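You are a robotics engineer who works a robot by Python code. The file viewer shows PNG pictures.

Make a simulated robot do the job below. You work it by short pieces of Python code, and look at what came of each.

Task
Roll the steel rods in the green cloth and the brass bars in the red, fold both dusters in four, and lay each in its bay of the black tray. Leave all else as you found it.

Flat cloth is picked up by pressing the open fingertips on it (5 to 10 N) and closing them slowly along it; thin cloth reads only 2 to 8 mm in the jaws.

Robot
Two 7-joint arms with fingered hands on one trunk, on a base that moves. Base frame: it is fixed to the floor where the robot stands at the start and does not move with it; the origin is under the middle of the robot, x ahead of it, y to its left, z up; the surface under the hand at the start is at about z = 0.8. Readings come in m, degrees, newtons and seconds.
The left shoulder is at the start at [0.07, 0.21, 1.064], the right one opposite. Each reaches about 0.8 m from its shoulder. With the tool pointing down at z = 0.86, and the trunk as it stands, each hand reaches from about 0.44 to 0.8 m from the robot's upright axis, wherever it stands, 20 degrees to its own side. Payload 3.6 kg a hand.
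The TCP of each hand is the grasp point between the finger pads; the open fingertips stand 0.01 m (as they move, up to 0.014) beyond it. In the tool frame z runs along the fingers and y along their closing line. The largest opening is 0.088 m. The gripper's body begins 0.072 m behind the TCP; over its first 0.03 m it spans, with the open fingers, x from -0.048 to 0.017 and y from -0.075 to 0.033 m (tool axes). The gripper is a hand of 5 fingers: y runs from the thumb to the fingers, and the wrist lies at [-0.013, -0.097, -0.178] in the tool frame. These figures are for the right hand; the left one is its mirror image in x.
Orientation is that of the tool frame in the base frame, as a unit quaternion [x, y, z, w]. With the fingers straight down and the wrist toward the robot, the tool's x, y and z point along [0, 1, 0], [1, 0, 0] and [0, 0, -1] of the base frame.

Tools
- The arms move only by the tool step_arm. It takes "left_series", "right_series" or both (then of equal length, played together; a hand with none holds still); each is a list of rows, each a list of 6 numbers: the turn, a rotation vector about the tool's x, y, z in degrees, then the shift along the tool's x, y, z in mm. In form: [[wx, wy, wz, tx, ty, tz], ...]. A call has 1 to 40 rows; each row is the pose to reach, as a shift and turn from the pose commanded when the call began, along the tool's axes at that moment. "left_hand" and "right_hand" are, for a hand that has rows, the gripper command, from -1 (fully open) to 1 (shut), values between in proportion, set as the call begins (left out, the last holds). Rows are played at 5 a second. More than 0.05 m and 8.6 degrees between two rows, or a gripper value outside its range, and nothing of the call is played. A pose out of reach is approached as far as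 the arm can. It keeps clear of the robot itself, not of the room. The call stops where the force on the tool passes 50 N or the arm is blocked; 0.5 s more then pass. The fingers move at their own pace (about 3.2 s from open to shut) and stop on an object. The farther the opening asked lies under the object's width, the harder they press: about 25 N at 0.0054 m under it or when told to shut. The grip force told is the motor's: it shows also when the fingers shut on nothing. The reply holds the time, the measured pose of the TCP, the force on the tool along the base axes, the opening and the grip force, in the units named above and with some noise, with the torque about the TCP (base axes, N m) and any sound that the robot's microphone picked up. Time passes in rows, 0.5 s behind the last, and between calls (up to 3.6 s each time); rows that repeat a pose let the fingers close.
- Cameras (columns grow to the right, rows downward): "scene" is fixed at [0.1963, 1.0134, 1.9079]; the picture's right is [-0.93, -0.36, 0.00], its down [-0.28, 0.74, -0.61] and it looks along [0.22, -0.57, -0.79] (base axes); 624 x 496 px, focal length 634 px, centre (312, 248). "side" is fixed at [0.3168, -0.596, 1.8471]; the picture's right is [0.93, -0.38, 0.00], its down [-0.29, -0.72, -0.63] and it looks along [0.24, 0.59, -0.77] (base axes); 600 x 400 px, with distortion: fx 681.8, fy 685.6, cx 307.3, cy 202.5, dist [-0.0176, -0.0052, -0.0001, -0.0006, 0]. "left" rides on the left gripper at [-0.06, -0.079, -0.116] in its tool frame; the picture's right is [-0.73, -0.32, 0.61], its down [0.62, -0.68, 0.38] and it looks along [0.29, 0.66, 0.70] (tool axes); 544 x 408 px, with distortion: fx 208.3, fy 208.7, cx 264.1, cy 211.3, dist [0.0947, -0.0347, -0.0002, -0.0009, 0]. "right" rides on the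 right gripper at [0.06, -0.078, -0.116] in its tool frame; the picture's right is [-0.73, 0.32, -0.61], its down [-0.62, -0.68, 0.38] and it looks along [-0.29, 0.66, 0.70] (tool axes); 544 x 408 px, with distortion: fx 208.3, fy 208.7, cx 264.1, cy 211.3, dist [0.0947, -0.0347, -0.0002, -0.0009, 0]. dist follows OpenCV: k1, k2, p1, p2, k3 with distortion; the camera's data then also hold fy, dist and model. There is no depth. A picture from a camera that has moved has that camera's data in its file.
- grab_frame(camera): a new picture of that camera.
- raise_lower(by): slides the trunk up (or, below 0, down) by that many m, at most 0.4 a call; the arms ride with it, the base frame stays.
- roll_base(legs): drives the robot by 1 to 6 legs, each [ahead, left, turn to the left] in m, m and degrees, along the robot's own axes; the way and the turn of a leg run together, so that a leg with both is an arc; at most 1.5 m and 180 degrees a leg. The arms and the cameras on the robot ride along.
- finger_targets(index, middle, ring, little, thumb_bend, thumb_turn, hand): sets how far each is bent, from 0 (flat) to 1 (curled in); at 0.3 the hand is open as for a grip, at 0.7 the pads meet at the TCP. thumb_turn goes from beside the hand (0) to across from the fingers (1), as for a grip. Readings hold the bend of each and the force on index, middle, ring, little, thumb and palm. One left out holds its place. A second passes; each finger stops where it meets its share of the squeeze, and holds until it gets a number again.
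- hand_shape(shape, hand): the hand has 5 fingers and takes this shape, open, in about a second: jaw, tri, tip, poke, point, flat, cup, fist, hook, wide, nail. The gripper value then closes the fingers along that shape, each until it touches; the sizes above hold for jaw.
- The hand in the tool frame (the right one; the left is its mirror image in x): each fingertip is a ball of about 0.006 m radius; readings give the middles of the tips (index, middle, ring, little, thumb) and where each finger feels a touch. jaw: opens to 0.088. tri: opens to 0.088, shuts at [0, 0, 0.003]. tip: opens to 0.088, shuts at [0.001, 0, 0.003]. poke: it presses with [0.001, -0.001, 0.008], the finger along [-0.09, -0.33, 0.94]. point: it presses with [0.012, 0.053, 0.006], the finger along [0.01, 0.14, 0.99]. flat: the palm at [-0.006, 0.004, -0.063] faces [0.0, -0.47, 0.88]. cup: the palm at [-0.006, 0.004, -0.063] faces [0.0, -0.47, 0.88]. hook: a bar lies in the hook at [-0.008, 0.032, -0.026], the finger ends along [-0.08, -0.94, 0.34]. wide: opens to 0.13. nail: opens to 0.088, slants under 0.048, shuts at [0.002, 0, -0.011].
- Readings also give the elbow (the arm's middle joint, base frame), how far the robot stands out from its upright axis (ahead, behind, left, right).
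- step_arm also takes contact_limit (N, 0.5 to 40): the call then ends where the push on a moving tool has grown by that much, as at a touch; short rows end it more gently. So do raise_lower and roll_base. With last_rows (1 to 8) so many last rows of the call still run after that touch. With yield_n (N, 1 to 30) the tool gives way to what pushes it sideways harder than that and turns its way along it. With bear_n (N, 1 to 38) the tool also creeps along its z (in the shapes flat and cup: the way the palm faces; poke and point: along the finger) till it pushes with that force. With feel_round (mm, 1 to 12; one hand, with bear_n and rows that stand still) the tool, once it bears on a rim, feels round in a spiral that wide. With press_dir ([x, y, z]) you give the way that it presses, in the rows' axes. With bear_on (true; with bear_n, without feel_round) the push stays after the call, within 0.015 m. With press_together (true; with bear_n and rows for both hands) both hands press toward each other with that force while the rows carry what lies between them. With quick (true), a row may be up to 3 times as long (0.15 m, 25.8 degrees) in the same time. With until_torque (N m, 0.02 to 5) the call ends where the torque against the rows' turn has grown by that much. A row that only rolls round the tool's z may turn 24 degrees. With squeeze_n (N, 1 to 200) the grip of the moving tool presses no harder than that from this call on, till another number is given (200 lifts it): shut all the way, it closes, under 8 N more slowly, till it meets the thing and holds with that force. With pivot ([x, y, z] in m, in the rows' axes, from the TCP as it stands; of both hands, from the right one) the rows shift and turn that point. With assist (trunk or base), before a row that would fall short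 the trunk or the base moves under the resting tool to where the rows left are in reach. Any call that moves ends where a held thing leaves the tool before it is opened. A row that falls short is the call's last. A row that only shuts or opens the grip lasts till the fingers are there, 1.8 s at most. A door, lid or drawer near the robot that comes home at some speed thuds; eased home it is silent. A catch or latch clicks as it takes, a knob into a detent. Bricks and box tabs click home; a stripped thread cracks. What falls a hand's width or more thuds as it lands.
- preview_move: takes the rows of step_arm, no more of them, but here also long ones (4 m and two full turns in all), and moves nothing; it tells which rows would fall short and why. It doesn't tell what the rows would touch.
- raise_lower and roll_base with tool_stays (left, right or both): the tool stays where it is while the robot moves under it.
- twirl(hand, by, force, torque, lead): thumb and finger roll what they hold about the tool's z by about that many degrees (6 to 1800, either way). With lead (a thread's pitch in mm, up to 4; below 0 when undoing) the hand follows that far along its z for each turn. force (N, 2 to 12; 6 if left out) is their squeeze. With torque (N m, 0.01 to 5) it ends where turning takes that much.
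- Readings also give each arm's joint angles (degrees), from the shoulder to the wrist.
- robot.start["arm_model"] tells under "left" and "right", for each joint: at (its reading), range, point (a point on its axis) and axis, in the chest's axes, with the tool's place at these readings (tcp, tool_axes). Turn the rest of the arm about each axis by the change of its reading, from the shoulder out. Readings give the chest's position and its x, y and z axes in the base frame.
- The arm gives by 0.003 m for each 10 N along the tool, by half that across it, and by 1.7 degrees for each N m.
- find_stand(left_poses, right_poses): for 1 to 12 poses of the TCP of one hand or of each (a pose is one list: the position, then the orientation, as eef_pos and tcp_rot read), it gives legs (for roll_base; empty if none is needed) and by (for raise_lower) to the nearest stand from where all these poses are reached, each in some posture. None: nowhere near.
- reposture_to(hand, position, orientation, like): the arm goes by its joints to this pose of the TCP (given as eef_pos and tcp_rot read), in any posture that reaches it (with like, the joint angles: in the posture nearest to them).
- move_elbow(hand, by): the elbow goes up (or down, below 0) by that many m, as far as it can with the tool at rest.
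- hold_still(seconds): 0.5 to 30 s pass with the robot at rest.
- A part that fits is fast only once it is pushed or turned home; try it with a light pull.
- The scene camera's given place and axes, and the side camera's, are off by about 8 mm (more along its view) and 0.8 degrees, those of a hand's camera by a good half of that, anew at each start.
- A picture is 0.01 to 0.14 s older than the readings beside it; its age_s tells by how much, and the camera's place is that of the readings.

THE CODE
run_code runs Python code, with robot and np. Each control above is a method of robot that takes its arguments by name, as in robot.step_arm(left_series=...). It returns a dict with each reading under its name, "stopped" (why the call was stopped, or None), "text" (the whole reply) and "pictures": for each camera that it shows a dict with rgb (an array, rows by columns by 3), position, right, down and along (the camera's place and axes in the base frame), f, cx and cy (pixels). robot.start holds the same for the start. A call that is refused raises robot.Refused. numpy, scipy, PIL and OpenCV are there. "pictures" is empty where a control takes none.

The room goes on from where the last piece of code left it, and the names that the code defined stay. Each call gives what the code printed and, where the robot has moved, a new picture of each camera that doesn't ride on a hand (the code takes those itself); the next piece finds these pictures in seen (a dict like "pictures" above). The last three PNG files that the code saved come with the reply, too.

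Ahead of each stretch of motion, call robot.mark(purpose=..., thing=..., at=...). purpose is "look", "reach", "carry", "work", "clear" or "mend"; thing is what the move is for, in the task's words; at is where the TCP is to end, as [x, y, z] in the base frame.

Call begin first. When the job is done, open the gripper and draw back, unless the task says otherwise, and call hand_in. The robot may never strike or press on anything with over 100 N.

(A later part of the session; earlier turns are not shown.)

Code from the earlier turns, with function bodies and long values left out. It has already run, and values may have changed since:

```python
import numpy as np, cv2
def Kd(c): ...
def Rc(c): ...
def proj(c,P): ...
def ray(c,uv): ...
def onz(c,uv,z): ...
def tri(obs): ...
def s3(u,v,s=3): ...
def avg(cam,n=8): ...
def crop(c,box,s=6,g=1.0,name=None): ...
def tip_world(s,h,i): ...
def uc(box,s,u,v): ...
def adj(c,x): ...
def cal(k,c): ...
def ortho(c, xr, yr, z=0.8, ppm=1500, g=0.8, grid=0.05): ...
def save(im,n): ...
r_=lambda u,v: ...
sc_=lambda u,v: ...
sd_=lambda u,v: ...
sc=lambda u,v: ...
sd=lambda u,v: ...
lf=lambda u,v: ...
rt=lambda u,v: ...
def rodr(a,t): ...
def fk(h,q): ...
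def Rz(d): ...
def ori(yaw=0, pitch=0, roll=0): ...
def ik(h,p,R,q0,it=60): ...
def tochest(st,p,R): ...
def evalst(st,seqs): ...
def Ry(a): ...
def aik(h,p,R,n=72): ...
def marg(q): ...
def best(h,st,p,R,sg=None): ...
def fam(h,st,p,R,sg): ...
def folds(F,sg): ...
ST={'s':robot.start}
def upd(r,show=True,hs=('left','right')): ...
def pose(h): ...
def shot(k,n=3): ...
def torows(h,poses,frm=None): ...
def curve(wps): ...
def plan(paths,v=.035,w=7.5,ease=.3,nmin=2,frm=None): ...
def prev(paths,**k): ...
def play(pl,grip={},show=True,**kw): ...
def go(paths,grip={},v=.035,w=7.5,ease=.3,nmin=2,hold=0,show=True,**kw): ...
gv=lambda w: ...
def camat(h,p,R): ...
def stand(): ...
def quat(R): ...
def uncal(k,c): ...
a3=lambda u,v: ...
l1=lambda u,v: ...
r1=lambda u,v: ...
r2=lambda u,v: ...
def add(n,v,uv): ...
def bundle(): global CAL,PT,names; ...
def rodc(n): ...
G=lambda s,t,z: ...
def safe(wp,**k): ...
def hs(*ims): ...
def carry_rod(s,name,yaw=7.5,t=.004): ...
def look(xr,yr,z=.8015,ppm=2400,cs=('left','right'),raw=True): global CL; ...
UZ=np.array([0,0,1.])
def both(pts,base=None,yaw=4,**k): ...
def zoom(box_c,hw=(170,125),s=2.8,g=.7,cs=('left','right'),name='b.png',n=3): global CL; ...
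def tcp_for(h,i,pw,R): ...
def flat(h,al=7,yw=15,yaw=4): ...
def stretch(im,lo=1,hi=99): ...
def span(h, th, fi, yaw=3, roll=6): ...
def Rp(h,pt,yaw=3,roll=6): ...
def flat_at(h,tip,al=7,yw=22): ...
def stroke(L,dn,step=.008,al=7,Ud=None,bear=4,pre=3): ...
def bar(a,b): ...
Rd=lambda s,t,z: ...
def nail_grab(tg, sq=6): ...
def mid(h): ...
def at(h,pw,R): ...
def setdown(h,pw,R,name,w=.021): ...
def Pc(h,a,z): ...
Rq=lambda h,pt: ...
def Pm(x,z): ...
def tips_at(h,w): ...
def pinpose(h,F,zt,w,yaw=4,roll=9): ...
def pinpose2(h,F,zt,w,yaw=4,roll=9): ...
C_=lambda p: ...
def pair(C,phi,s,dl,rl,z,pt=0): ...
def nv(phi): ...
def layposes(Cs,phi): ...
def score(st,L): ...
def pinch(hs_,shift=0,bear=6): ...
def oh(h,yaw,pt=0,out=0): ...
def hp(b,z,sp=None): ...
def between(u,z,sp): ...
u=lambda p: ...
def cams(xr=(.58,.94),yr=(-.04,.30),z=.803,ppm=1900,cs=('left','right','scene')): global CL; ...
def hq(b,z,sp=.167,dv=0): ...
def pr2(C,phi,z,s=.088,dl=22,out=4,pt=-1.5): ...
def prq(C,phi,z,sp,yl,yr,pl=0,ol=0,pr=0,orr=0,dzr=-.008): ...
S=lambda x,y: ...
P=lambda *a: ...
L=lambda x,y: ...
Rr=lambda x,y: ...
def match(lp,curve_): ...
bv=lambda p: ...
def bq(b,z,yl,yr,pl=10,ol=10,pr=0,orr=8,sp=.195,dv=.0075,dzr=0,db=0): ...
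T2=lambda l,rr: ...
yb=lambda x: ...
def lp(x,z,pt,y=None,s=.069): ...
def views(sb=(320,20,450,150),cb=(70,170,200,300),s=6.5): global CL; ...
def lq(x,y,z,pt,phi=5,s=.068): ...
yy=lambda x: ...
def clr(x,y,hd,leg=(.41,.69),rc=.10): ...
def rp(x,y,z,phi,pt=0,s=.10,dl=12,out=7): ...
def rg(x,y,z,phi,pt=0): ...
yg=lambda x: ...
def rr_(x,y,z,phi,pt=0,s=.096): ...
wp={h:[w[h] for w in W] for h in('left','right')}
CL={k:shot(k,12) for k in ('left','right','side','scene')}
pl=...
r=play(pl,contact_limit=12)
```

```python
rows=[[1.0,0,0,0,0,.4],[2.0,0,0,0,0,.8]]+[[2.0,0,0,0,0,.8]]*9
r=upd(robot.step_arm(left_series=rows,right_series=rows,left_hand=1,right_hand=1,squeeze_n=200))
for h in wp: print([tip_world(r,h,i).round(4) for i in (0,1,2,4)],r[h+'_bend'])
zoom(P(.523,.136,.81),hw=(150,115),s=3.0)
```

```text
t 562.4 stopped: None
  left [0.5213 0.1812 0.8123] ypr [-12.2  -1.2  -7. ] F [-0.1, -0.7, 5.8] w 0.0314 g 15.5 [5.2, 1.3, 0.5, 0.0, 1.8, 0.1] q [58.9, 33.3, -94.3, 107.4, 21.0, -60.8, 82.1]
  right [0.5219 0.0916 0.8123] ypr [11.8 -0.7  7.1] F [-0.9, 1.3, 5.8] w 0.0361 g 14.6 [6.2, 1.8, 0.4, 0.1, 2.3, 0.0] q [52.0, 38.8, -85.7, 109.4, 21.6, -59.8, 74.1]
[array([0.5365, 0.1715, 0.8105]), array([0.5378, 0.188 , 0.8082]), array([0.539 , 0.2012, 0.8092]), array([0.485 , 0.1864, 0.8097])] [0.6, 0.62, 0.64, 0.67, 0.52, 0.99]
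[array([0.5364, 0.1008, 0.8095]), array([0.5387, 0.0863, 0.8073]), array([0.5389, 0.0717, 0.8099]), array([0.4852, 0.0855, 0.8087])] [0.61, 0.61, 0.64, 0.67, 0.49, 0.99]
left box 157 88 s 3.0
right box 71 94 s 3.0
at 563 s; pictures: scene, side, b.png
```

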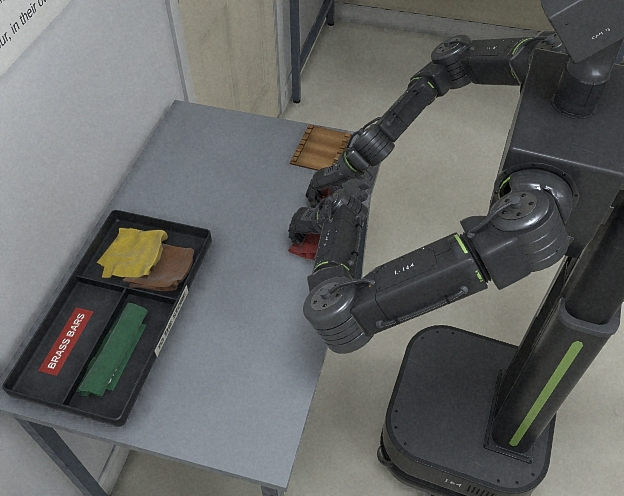

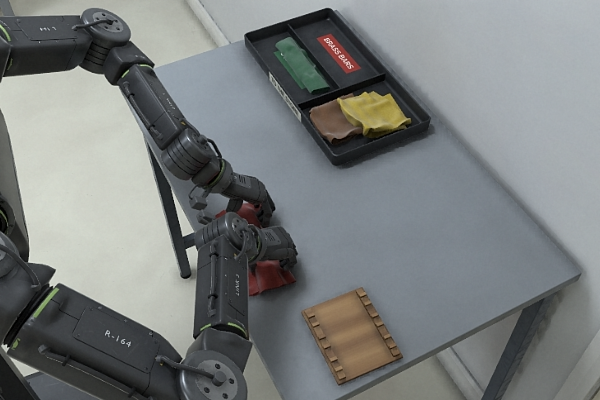

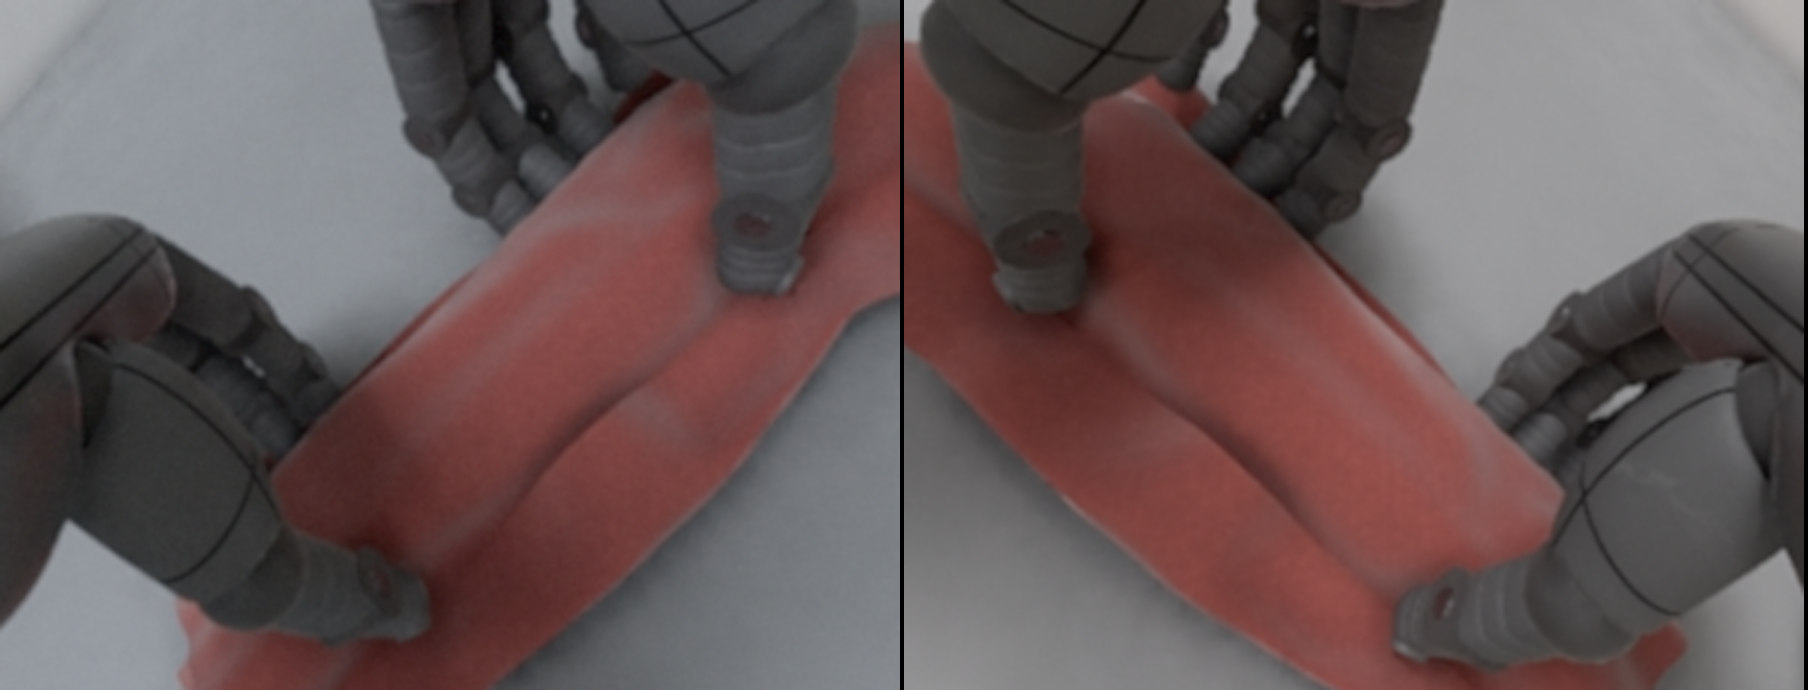

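```python
robot.mark(purpose="carry", thing="red roll to the BRASS BARS bay", at=[.88,.64,.817])
pl={h:[(pose(h)[0]+UZ*d,pose(h)[1]) for d in(.001,.0025,.004,.005,.005,.005)] for h in('left','right')}
r=play(pl)
print(r['left_mean force'],r['right_mean force'])
for h in wp: print([tip_world(r,h,i).round(4) for i in (0,1,2,4)])
```

```text
t 564.3 stopped: None
  left [0.5224 0.181  0.8157] ypr [-12.1  -1.1  -7. ] F [0.4, -1.7, 2.7] w 0.0347 g 4.5 [2.5, 1.0, 0.0, 0.0, 0.7, 0.0] q [59.2, 33.4, -94.0, 107.8, 21.4, -61.3, 82.0]
  right [0.5222 0.0914 0.8155] ypr [11.7 -0.6  7.1] F [-0.3, 2.9, 0.8] w 0.0342 g 4.9 [2.6, 2.6, 0.0, 0.0, 0.9, 0.1] q [52.2, 38.9, -85.4, 110.0, 21.9, -60.5, 74.1]
[0.81, -1.64, 2.72] [-0.37, 2.77, 0.5]
[array([0.5369, 0.1723, 0.8133]), array([0.5374, 0.1866, 0.8116]), array([0.538 , 0.2012, 0.813 ]), array([0.4847, 0.1864, 0.8124])]
[array([0.5368, 0.0991, 0.8124]), array([0.539 , 0.0861, 0.8104]), array([0.5387, 0.0712, 0.8128]), array([0.4855, 0.0853, 0.812 ])]
at 564 s; pictures: scene, side
```

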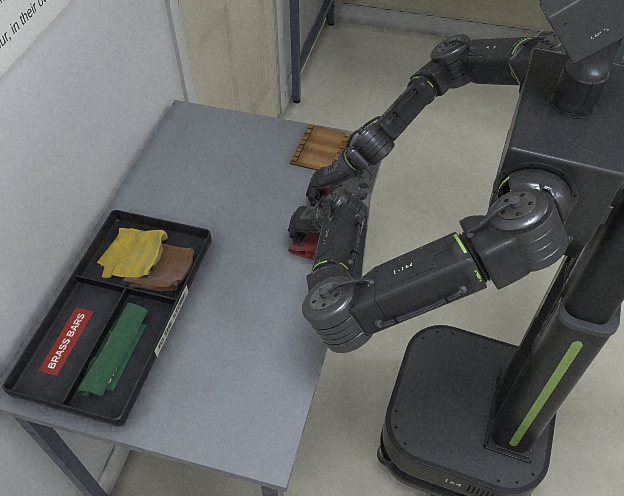

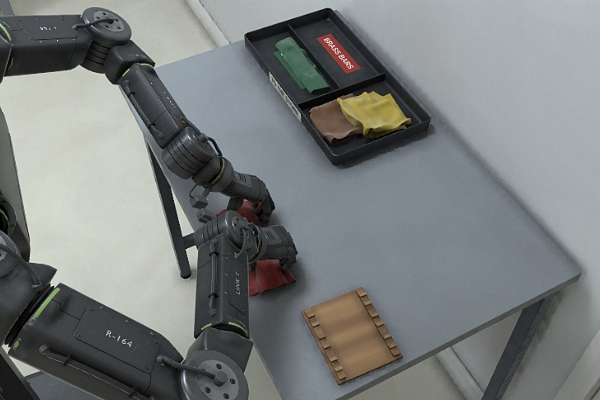

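```python
robot.mark(purpose="mend", thing="red roll: pinch both top layers to carry it", at=[.53,.182,.823])
pl={h:[(pose(h)[0]+P(dx,0,dz),pose(h)[1]) for dx,dz in[(0,.002),(.001,.004),(.002,.006),(.003,.0075),(.005,.008),(.006,.008),(.007,.008),(.008,.008),(.008,.008),(.008,.008),(.008,.008),(.008,.008)]] for h in('left','right')}
r=play(pl,grip={'left':1,'right':1},squeeze_n=15)
for h in wp: print([tip_world(r,h,i).round(4) for i in (0,1,2,4)],r[h+'_bend'])
zoom(P(.523,.136,.82),hw=(150,115),s=3.0)
```

```text
t 567.3 stopped: None
  left [0.5292 0.1815 0.8261] ypr [-12.1  -1.1  -6.9] F [-0.9, -0.8, 8.5] w 0.0028 g 5.0 [0.0, 0.0, 0.1, 0.0, 0.4, 0.0] q [60.5, 33.3, -93.2, 107.4, 23.7, -61.4, 80.6]
  right [0.5296 0.0912 0.8261] ypr [11.8 -0.6  7. ] F [-1.9, 0.5, 6.4] w 0.0118 g 5.6 [0.0, 1.5, 0.1, 0.0, 1.7, 0.1] q [53.6, 38.8, -84.7, 109.5, 24.2, -60.8, 72.7]
[array([0.5263, 0.1766, 0.8249]), array([0.53  , 0.1898, 0.8214]), array([0.5449, 0.2021, 0.8247]), array([0.5063, 0.1849, 0.8224])] [0.72, 0.72, 0.67, 0.72, 0.55, 1.0]
[array([0.5273, 0.0943, 0.8246]), array([0.5433, 0.0831, 0.8179]), array([0.5459, 0.0708, 0.8231]), array([0.4989, 0.0873, 0.8228])] [0.72, 0.62, 0.66, 0.72, 0.55, 0.99]
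left box 165 95 s 3.0
right box 62 102 s 3.0
at 567 s; pictures: scene, side, b.png
```

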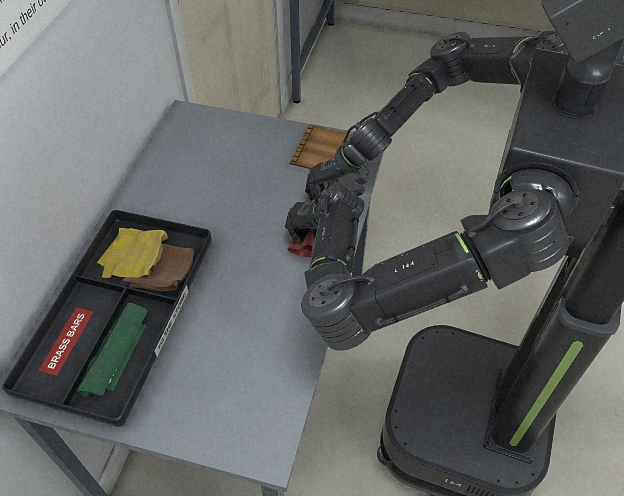

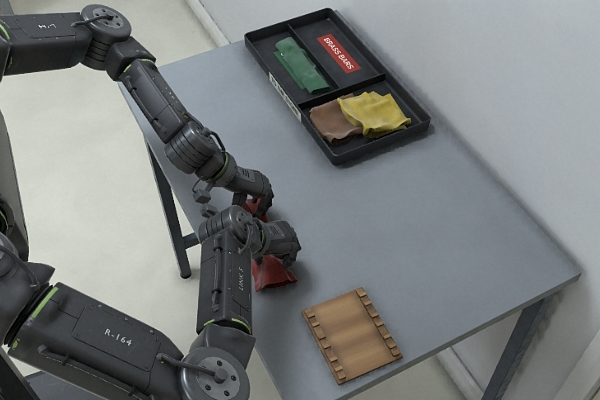

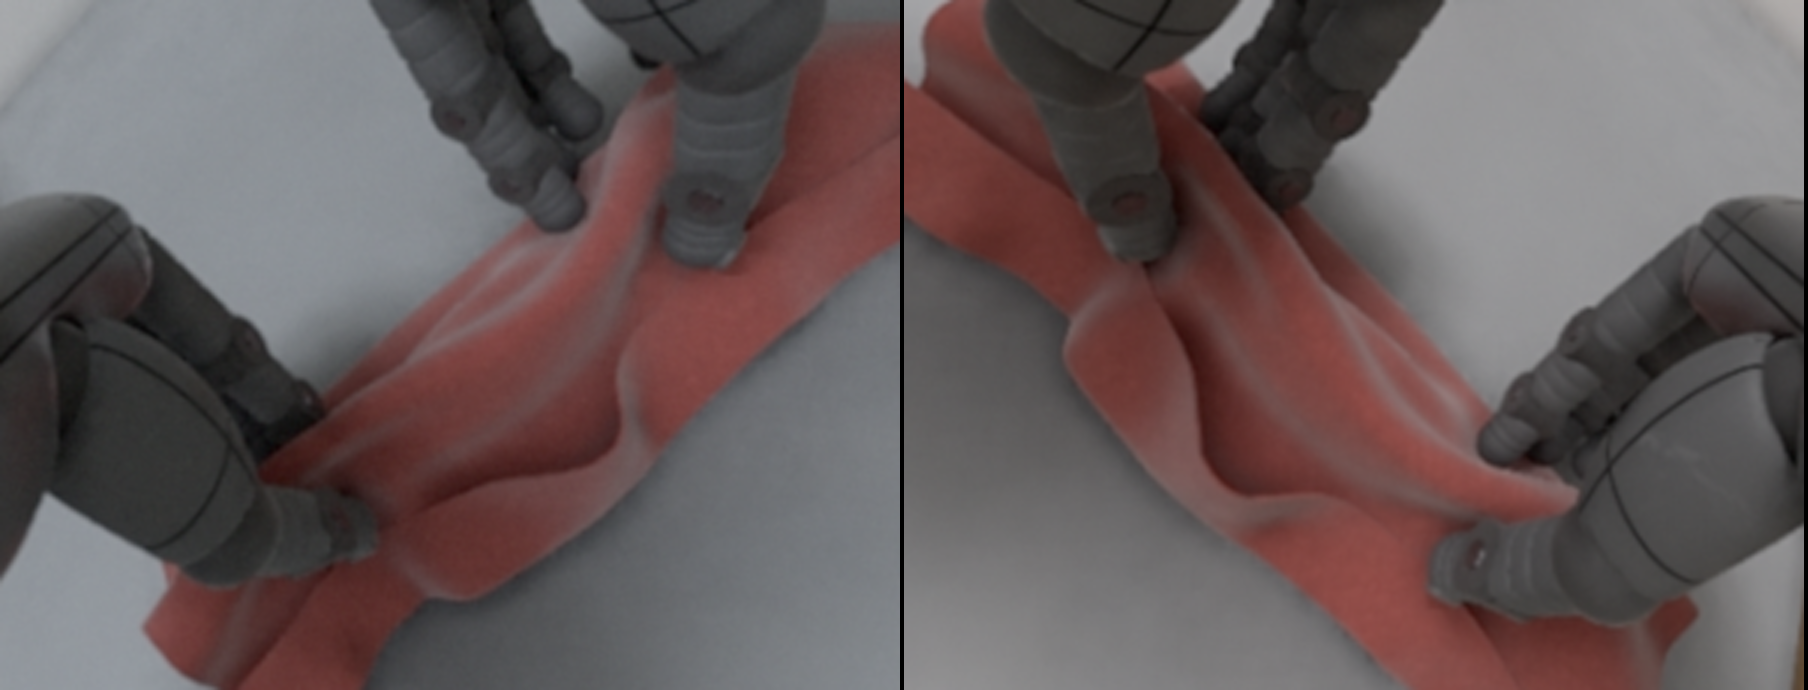

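```python
print(ST['s']['text'])
print(proj(shot('side',1),np.array([.53,.136,.82])), proj(shot('scene',1),np.array([.53,.136,.82])))
views(sb=(250,150,420,320),cb=(260,150,430,320),s=5)
for h in ('left','right'): print(h,np.array([tip_world(ST['s'],h,i) for i in range(5)]).round(4).tolist())
```

```text
clock: 567.3
left_eef_pos: [0.5292, 0.1815, 0.8261]
left_tcp_rot: [0.777, 0.627, -0.041, 0.045]
left_wrist_force: [-0.9, -0.8, 8.5]
left_mean force: [-1.69, -0.2, 6.49]
left_ft_torque: [0.11, 0.11, 0.05]
left_width: 0.0028
left_finger_force: 5.0
left_shape: jaw
left_bend: [0.72, 0.72, 0.67, 0.72, 0.55, 1.0]
left_finger forces: [0.0, 0.0, 0.1, 0.0, 0.4, 0.0]
left_fingertips: [[-0.0052, -0.0018, 0.0018], [0.0088, -0.0011, 0.0036], [0.0235, 0.011, -0.0012], [0.0361, -0.0002, -0.0102], [-0.0011, -0.0232, 0.0034]]
left_touch: [-, -, -, -, [0.0001, -0.0189, 0.0066]]
left_joint angles: [60.5, 33.3, -93.2, 107.4, 23.7, -61.4, 80.6]
left_elbow: [0.352, 0.508, 1.067]
right_eef_pos: [0.5296, 0.0912, 0.8261]
right_tcp_rot: [0.629, 0.775, 0.043, -0.044]
right_wrist_force: [-1.9, 0.5, 6.4]
right_mean force: [-1.83, -0.04, 5.88]
right_ft_torque: [-0.02, -0.16, 0.0]
right_width: 0.0118
right_finger_force: 5.6
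right_shape: jaw
right_bend: [0.72, 0.62, 0.66, 0.72, 0.55, 0.99]
right_finger forces: [0.0, 1.5, 0.1, 0.0, 1.7, 0.1]
right_fingertips: [[0.0033, -0.0016, 0.0019], [-0.0117, 0.0117, 0.007], [-0.0235, 0.0117, 0.0003], [-0.0361, -0.0008, -0.0103], [0.0021, -0.0309, 0.0032]]
right_touch: [-, [-0.0114, 0.0088, 0.0107], -, -, [0.0018, -0.0269, 0.0059]]
right_joint angles: [53.6, 38.8, -84.7, 109.5, 24.2, -60.8, 72.7]
right_elbow: [0.324, -0.227, 1.052]
left joints allow a turn about the tool's z of: [60.0, -130.0]
right joints allow a turn about the tool's z of: [130.0, -40.0]
trunk travel left (down, up): [-0.739, 0.201]
robot x, y, heading: [0.0457, 0.1519, -0.0]
stands out: [0.53, 0.27, 0.42, 0.44]
chest position: [0.0469, 0.1535, 1.2024]
chest axes: [[1.0, -0.0018, -0.0008], [0.0018, 1.0, 0.0001], [0.0008, -0.0001, 1.0]]
[[265.793 236.413]] [[313.3535 217.866 ]]
left [[0.5263, 0.1766, 0.8249], [0.53, 0.1898, 0.8214], [0.5449, 0.2021, 0.8247], [0.5367, 0.2178, 0.8319], [0.5063, 0.1849, 0.8224]]
right [[0.5273, 0.0943, 0.8246], [0.5433, 0.0831, 0.8179], [0.5459, 0.0708, 0.8231], [0.5364, 0.0547, 0.8319], [0.4989, 0.0873, 0.8228]]
at 567 s; pictures: b.png, a.png
```

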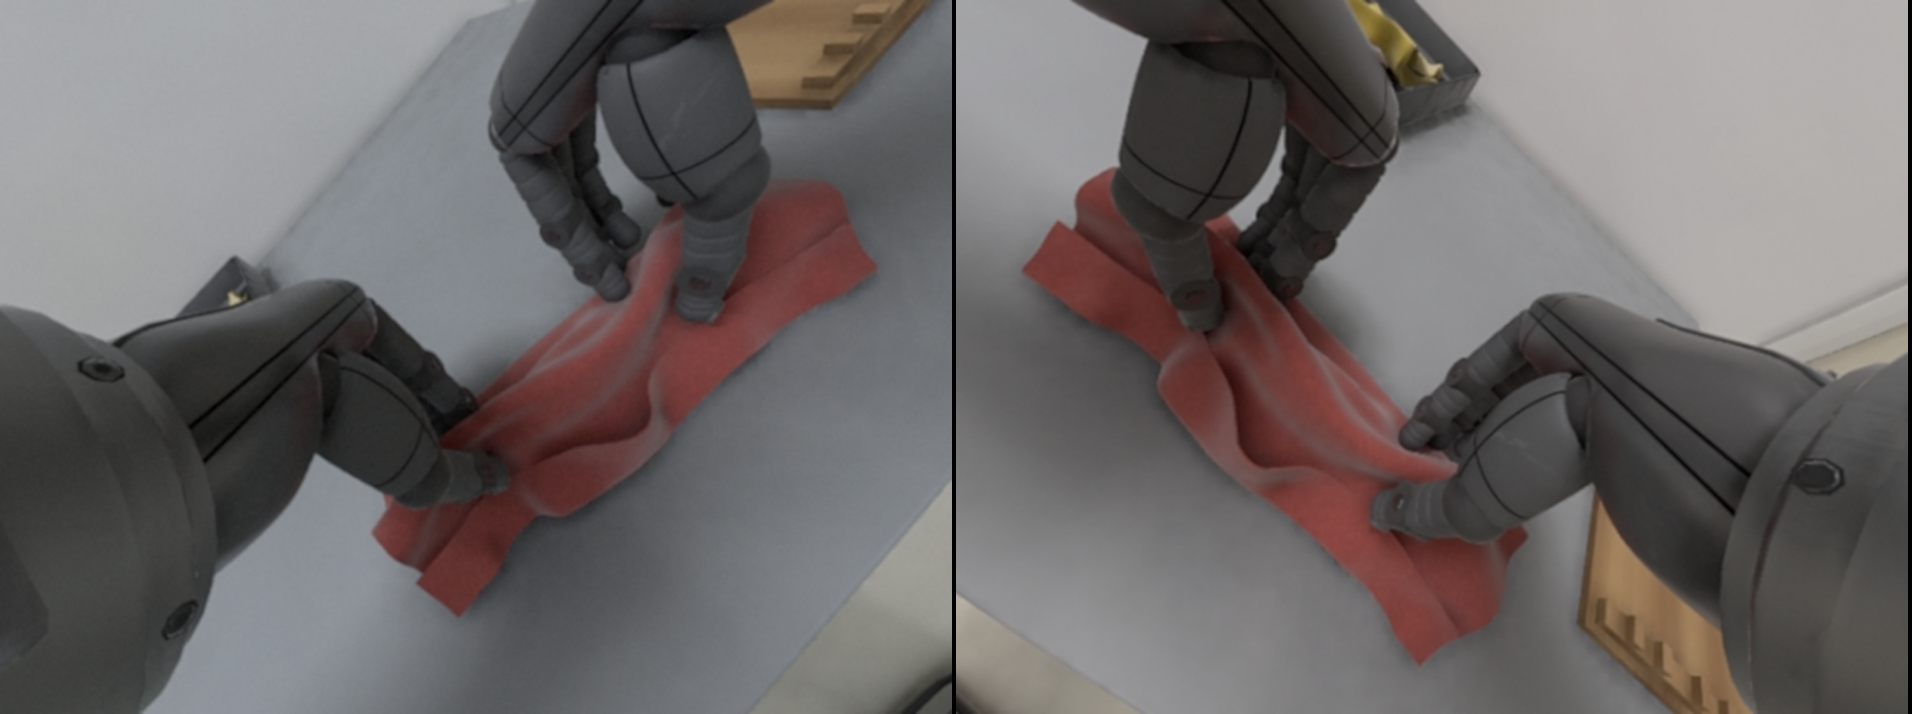

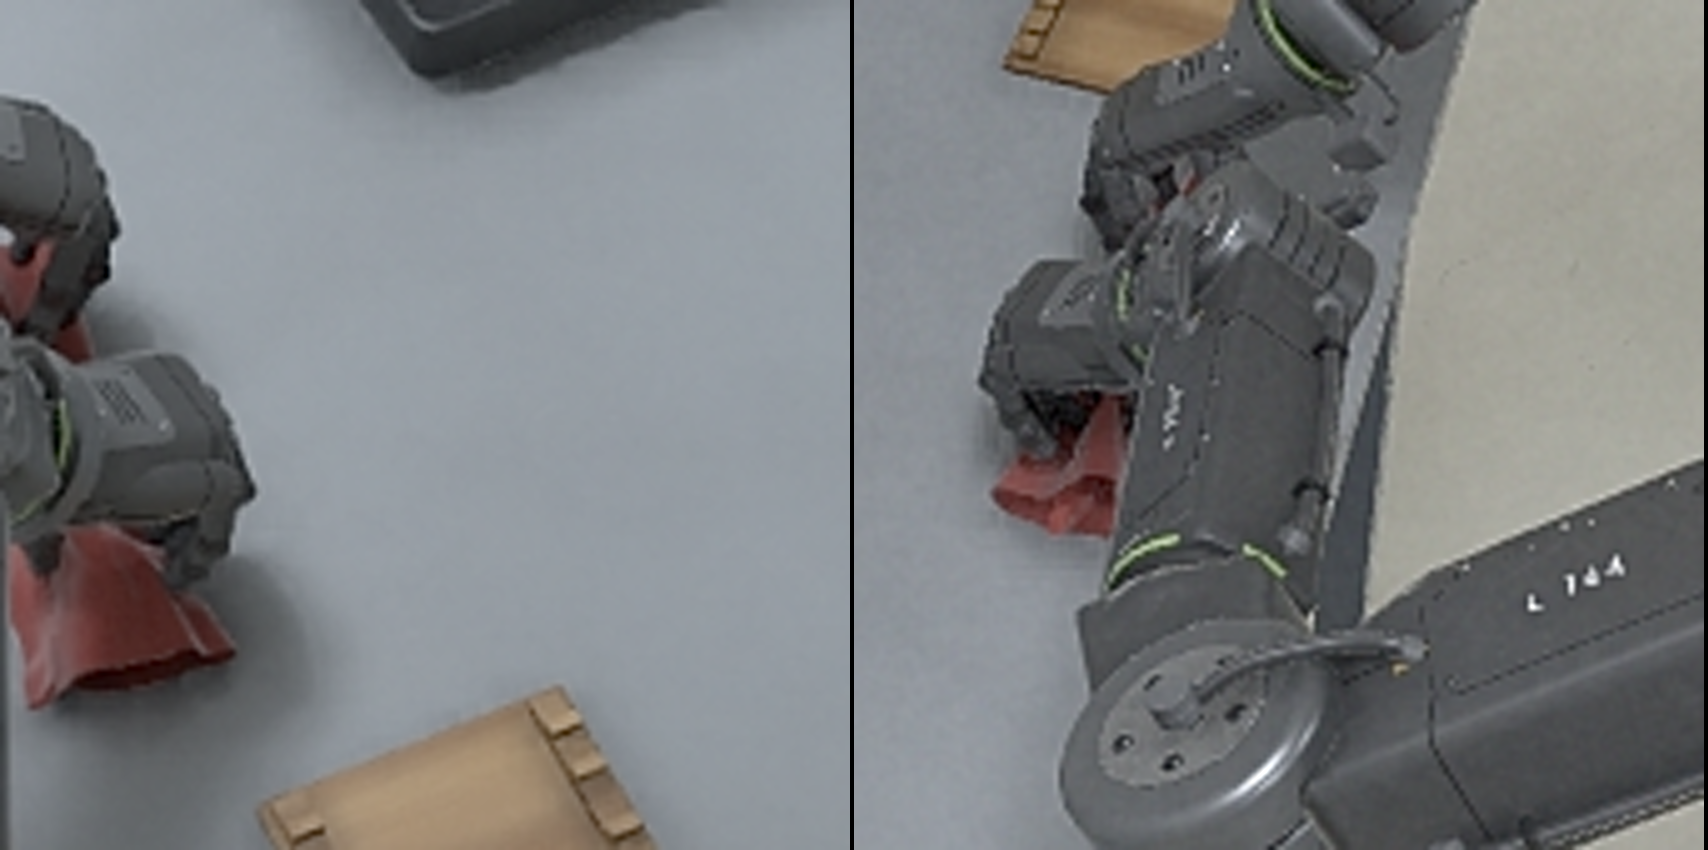

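```python
CL={k:shot(k,6) for k in ('left','right','side','scene')}
save(hs(crop(CL['side'],(235,245,315,305),11,.6),crop(CL['scene'],(275,215,335,275),11,.6)),'a.png')
save(hs(crop(CL['left'],(200,90,520,370),3,.7),crop(CL['right'],(30,90,350,390),2.8,.7)),'b.png')
```

```text
at 567 s; pictures: a.png, b.png
```

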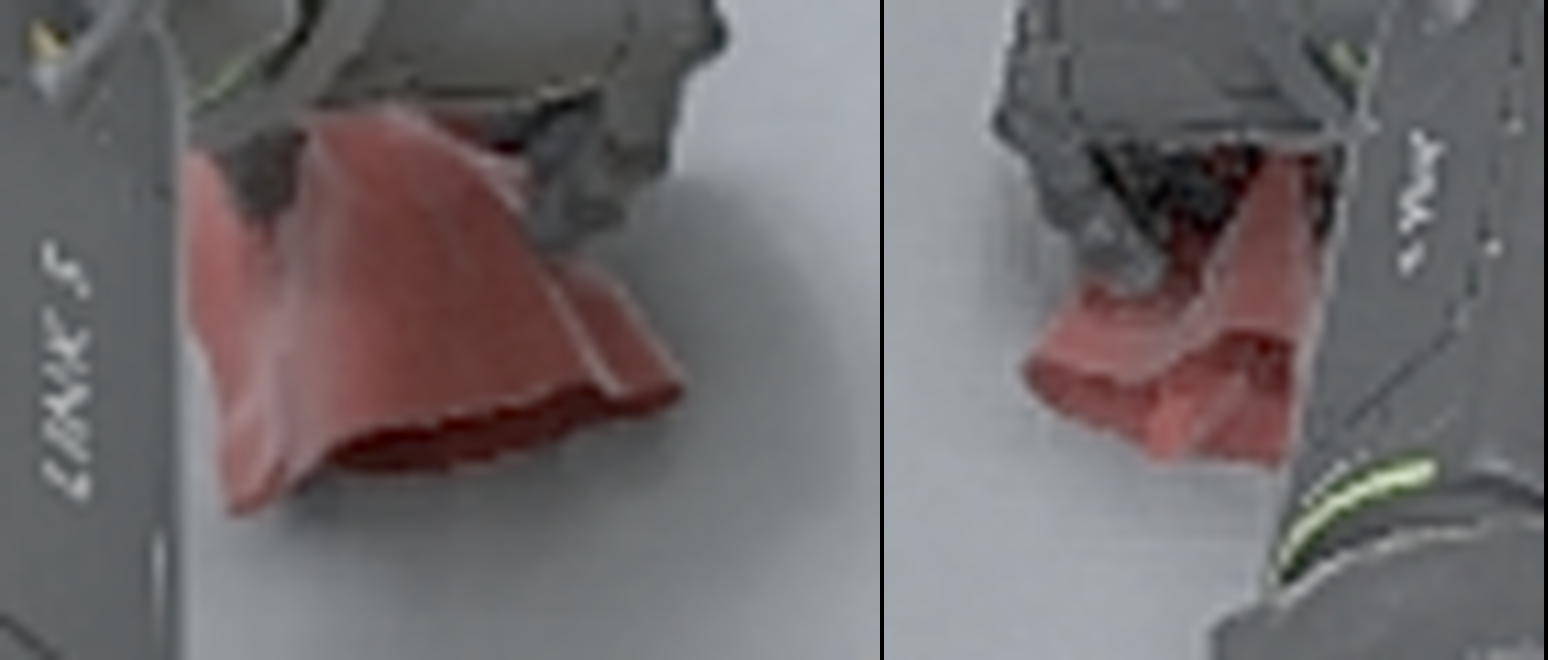

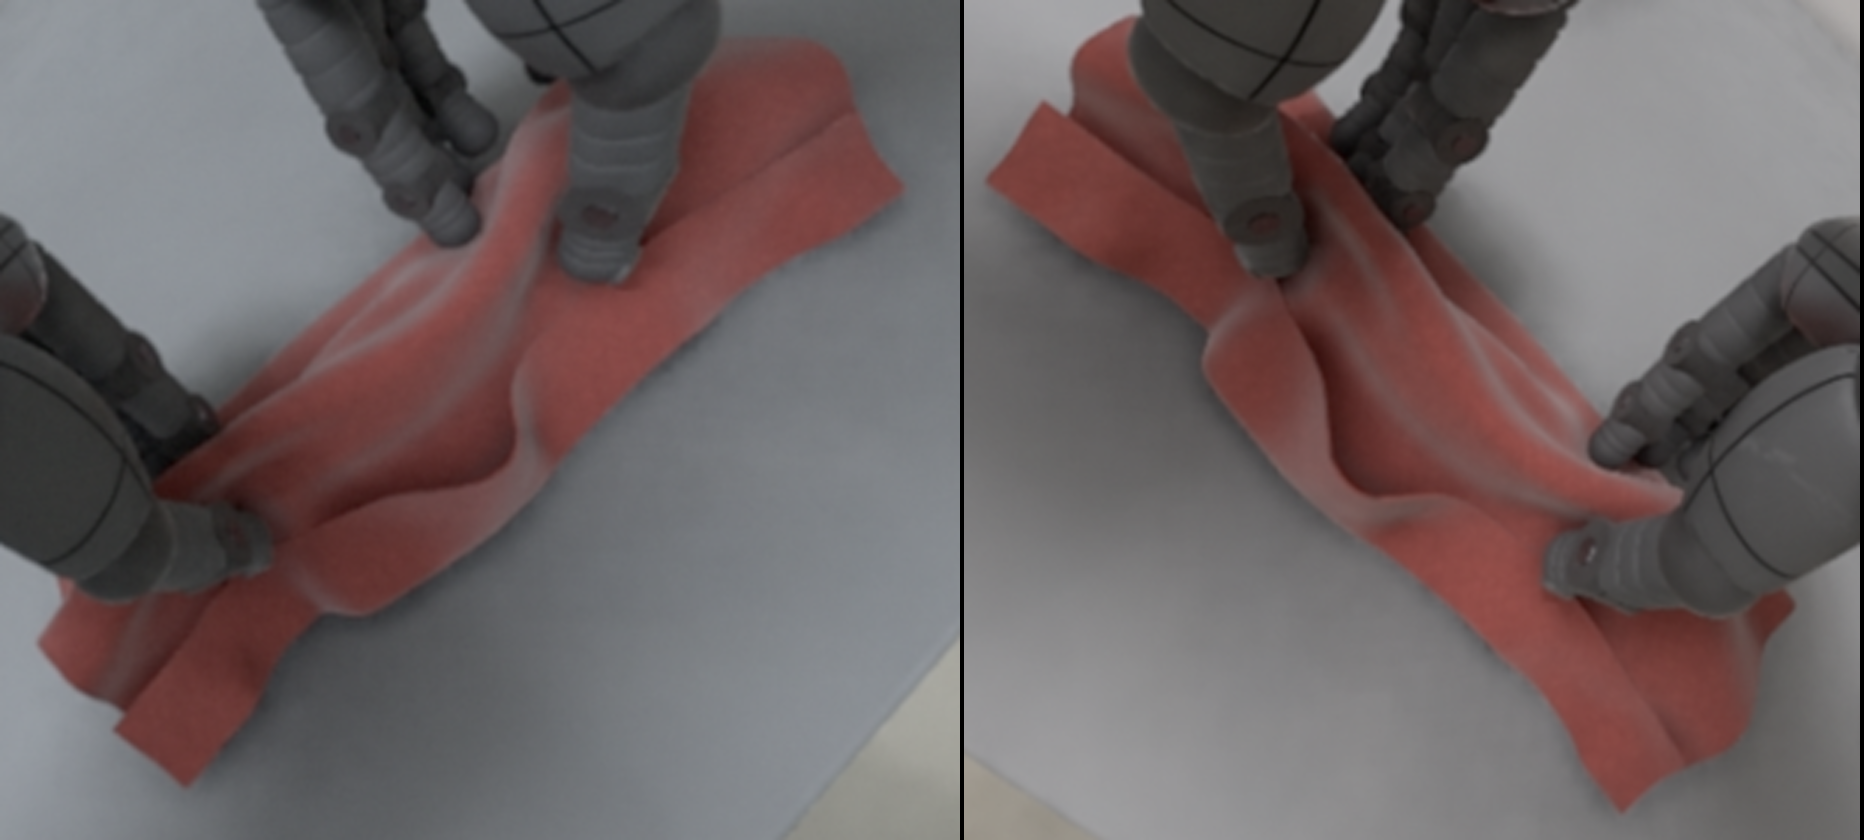

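```python
robot.mark(purpose='reach',thing='red cloth with the brass bars',at=[.529,.136,.83])
pl={}
for h in ('left','right'):
    p,R=pose(h)
    pl[h]=[(p+UZ*d,R) for d in [.001,.002,.003,.004,.004,.004,.004,.004,.004,.004]]
r=play(pl,{'left':1,'right':1},squeeze_n=15)
for h in ('left','right'): print(h,r[h+'_mean force'],np.array([tip_world(r,h,i) for i in range(5)]).round(4).tolist())
CL={k:shot(k,4) for k in ('left','right','side','scene')}
save(hs(crop(CL['side'],(235,245,315,305),11,.6),crop(CL['scene'],(275,215,335,275),11,.6)),'a.png')
save(hs(crop(CL['left'],(200,90,520,370),3,.7),crop(CL['right'],(30,90,350,390),2.8,.7)),'b.png')
```

```text
t 570.0 stopped: None
  left [0.5299 0.1815 0.8271] ypr [-12.1  -1.1  -6.9] F [-0.7, 0.1, 0.0] w 0.0 g 15.2 [0.0, 0.0, 0.0, 0.0, 0.0, 0.1] q [60.5, 33.5, -93.1, 107.9, 23.7, -61.8, 80.6]
  right [0.5303 0.0908 0.8276] ypr [11.8 -0.5  7. ] F [-0.2, 0.4, 1.0] w 0.0 g 8.2 [0.1, 0.0, 0.1, 0.1, 0.0, 0.0] q [53.8, 39.0, -84.5, 110.0, 24.5, -61.2, 72.6]
left [-0.66, 0.11, 0.86] [[0.5276, 0.1774, 0.8251], [0.5282, 0.1905, 0.8231], [0.5427, 0.2012, 0.8255], [0.5374, 0.2178, 0.8329], [0.5176, 0.1834, 0.8247]]
right [-0.63, 0.27, 1.17] [[0.5269, 0.0967, 0.8265], [0.5298, 0.0799, 0.8236], [0.5451, 0.0704, 0.8246], [0.5371, 0.0543, 0.8334], [0.5178, 0.0888, 0.8264]]
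at 570 s; pictures: scene, side, a.png, b.png
```

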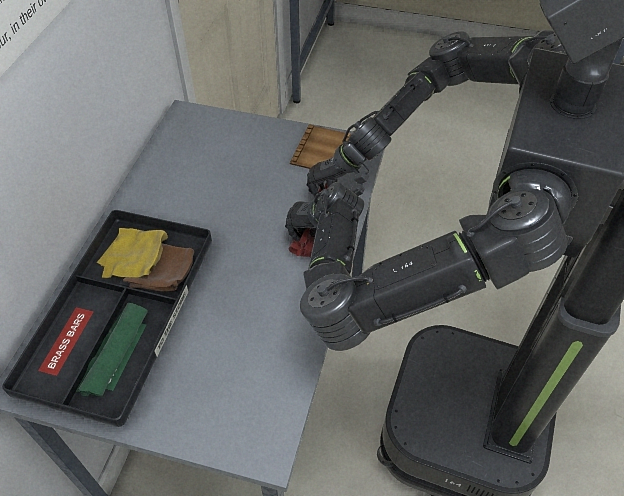

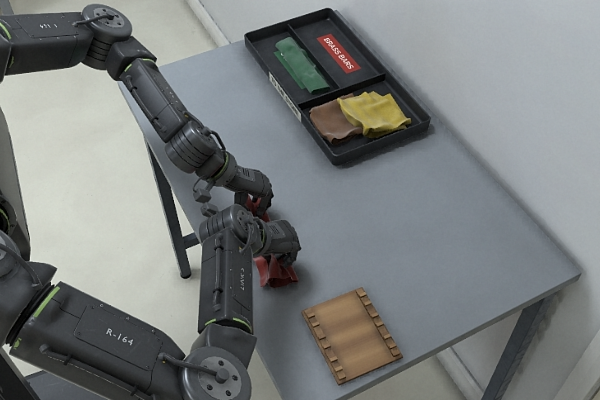

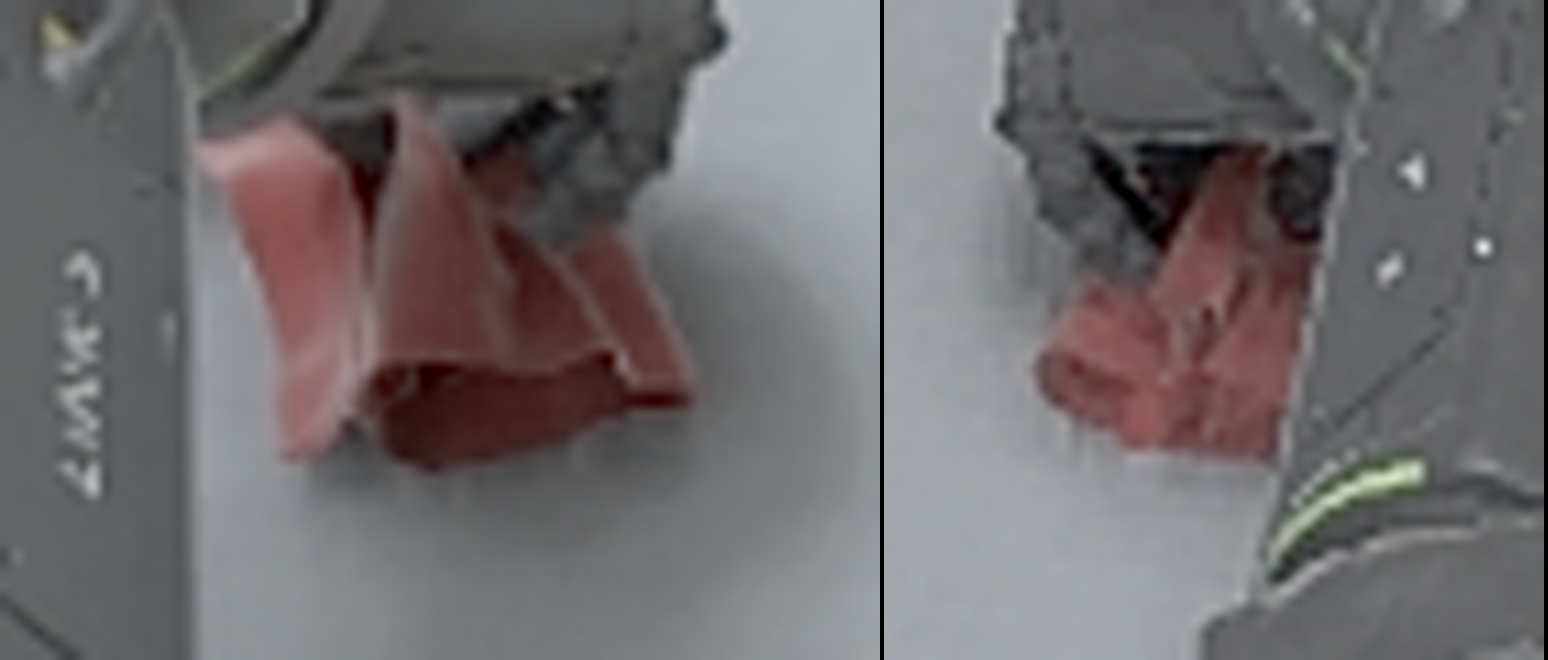

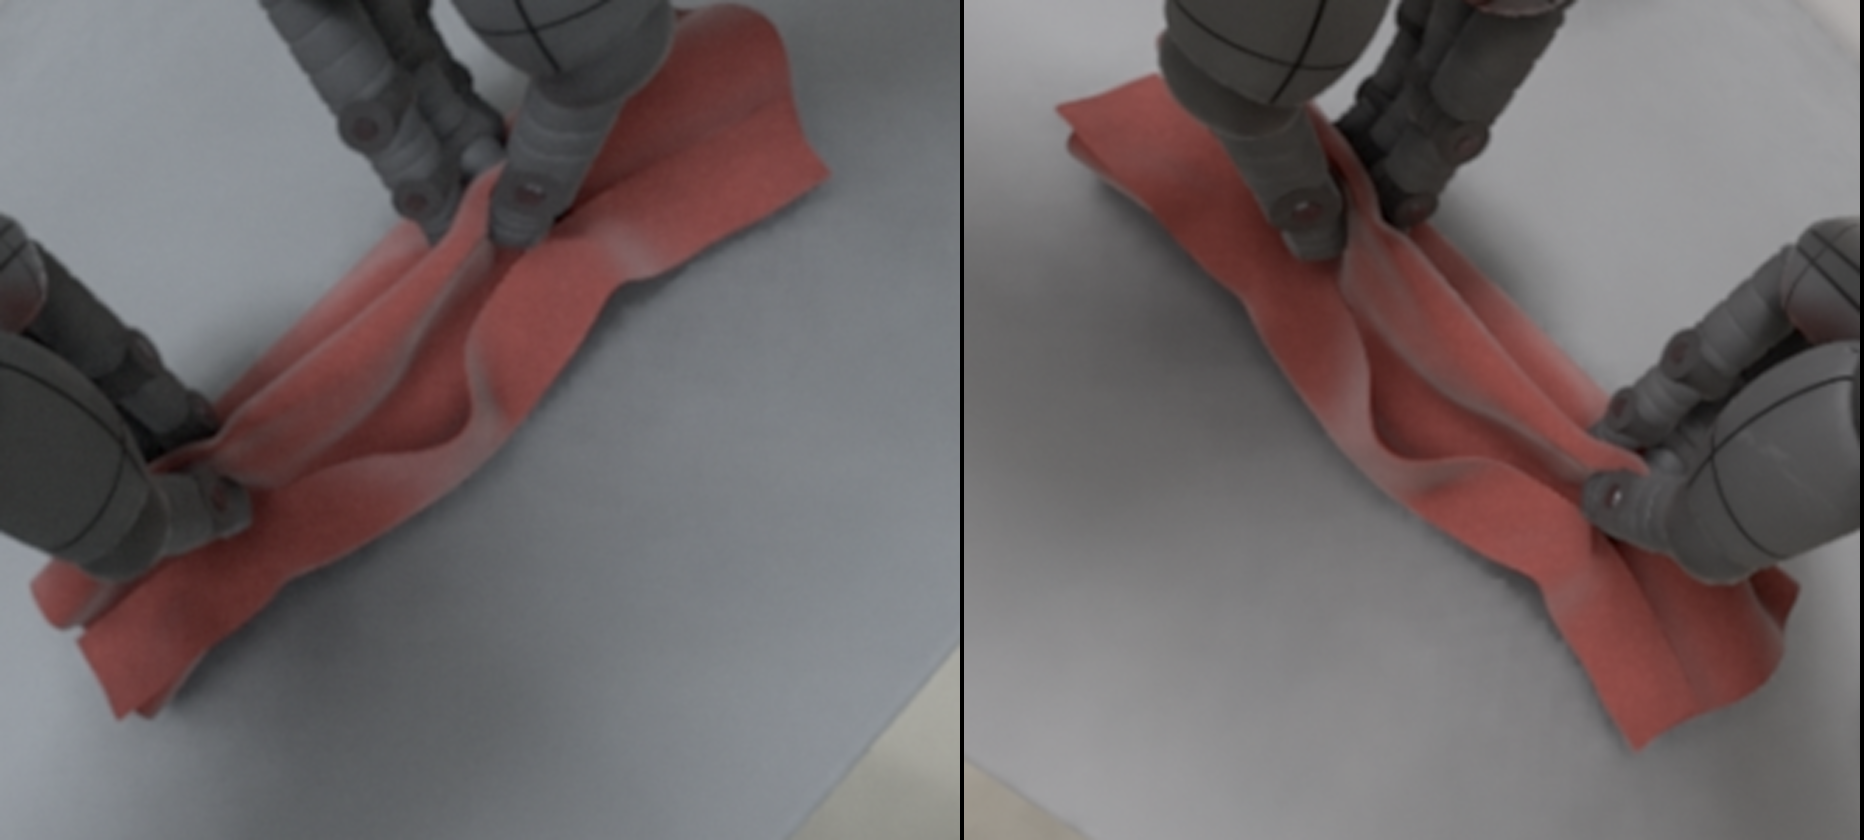

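```python
robot.mark(purpose='carry',thing='red cloth with the brass bars',at=[.525,.136,.852])
pl={}
for h in ('left','right'):
    p,R=pose(h)
    pl[h]=[(p+UZ*d+P(-.15*d,0,0),R) for d in [.001,.003,.006,.010,.014,.018,.021,.023,.024,.024,.024]]
r=play(pl,{'left':1,'right':1},squeeze_n=15)
for h in ('left','right'): print(h,r[h+'_mean force'],np.array([tip_world(r,h,i) for i in range(5)]).round(4).tolist())
CL={k:shot(k,4) for k in ('left','right','side','scene')}
save(hs(crop(CL['side'],(235,235,315,305),10,.6),crop(CL['scene'],(275,210,335,275),11,.6)),'a.png')
save(hs(crop(CL['left'],(200,90,520,370),3,.7),crop(CL['right'],(30,90,350,390),2.8,.7)),'b.png')
```

```text
t 572.9 stopped: None
  left [0.5268 0.1817 0.8507] ypr [-12.1  -1.1  -6.9] F [0.1, -0.3, -3.0] w 0.0 g 14.6 [0.1, 0.1, 0.0, 0.0, 0.1, 0.0] q [62.2, 34.5, -91.8, 111.5, 25.9, -64.8, 80.1]
  right [0.5266 0.0908 0.8506] ypr [11.8 -0.5  7. ] F [-0.7, -0.4, -2.1] w 0.0 g 8.5 [0.0, 0.0, 0.0, 0.0, 0.1, 0.0] q [56.3, 40.1, -84.5, 113.6, 26.7, -63.9, 73.2]
left [-0.06, -0.32, -3.09] [[0.524, 0.1754, 0.8495], [0.5257, 0.1898, 0.8474], [0.5326, 0.2039, 0.8489], [0.5343, 0.218, 0.8565], [0.5141, 0.1835, 0.8483]]
right [-0.64, -0.38, -2.07] [[0.5233, 0.0973, 0.8489], [0.5261, 0.0799, 0.8466], [0.5398, 0.0699, 0.8494], [0.5334, 0.0543, 0.8564], [0.5146, 0.0886, 0.8488]]
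at 573 s; pictures: scene, side, a.png, b.png
```

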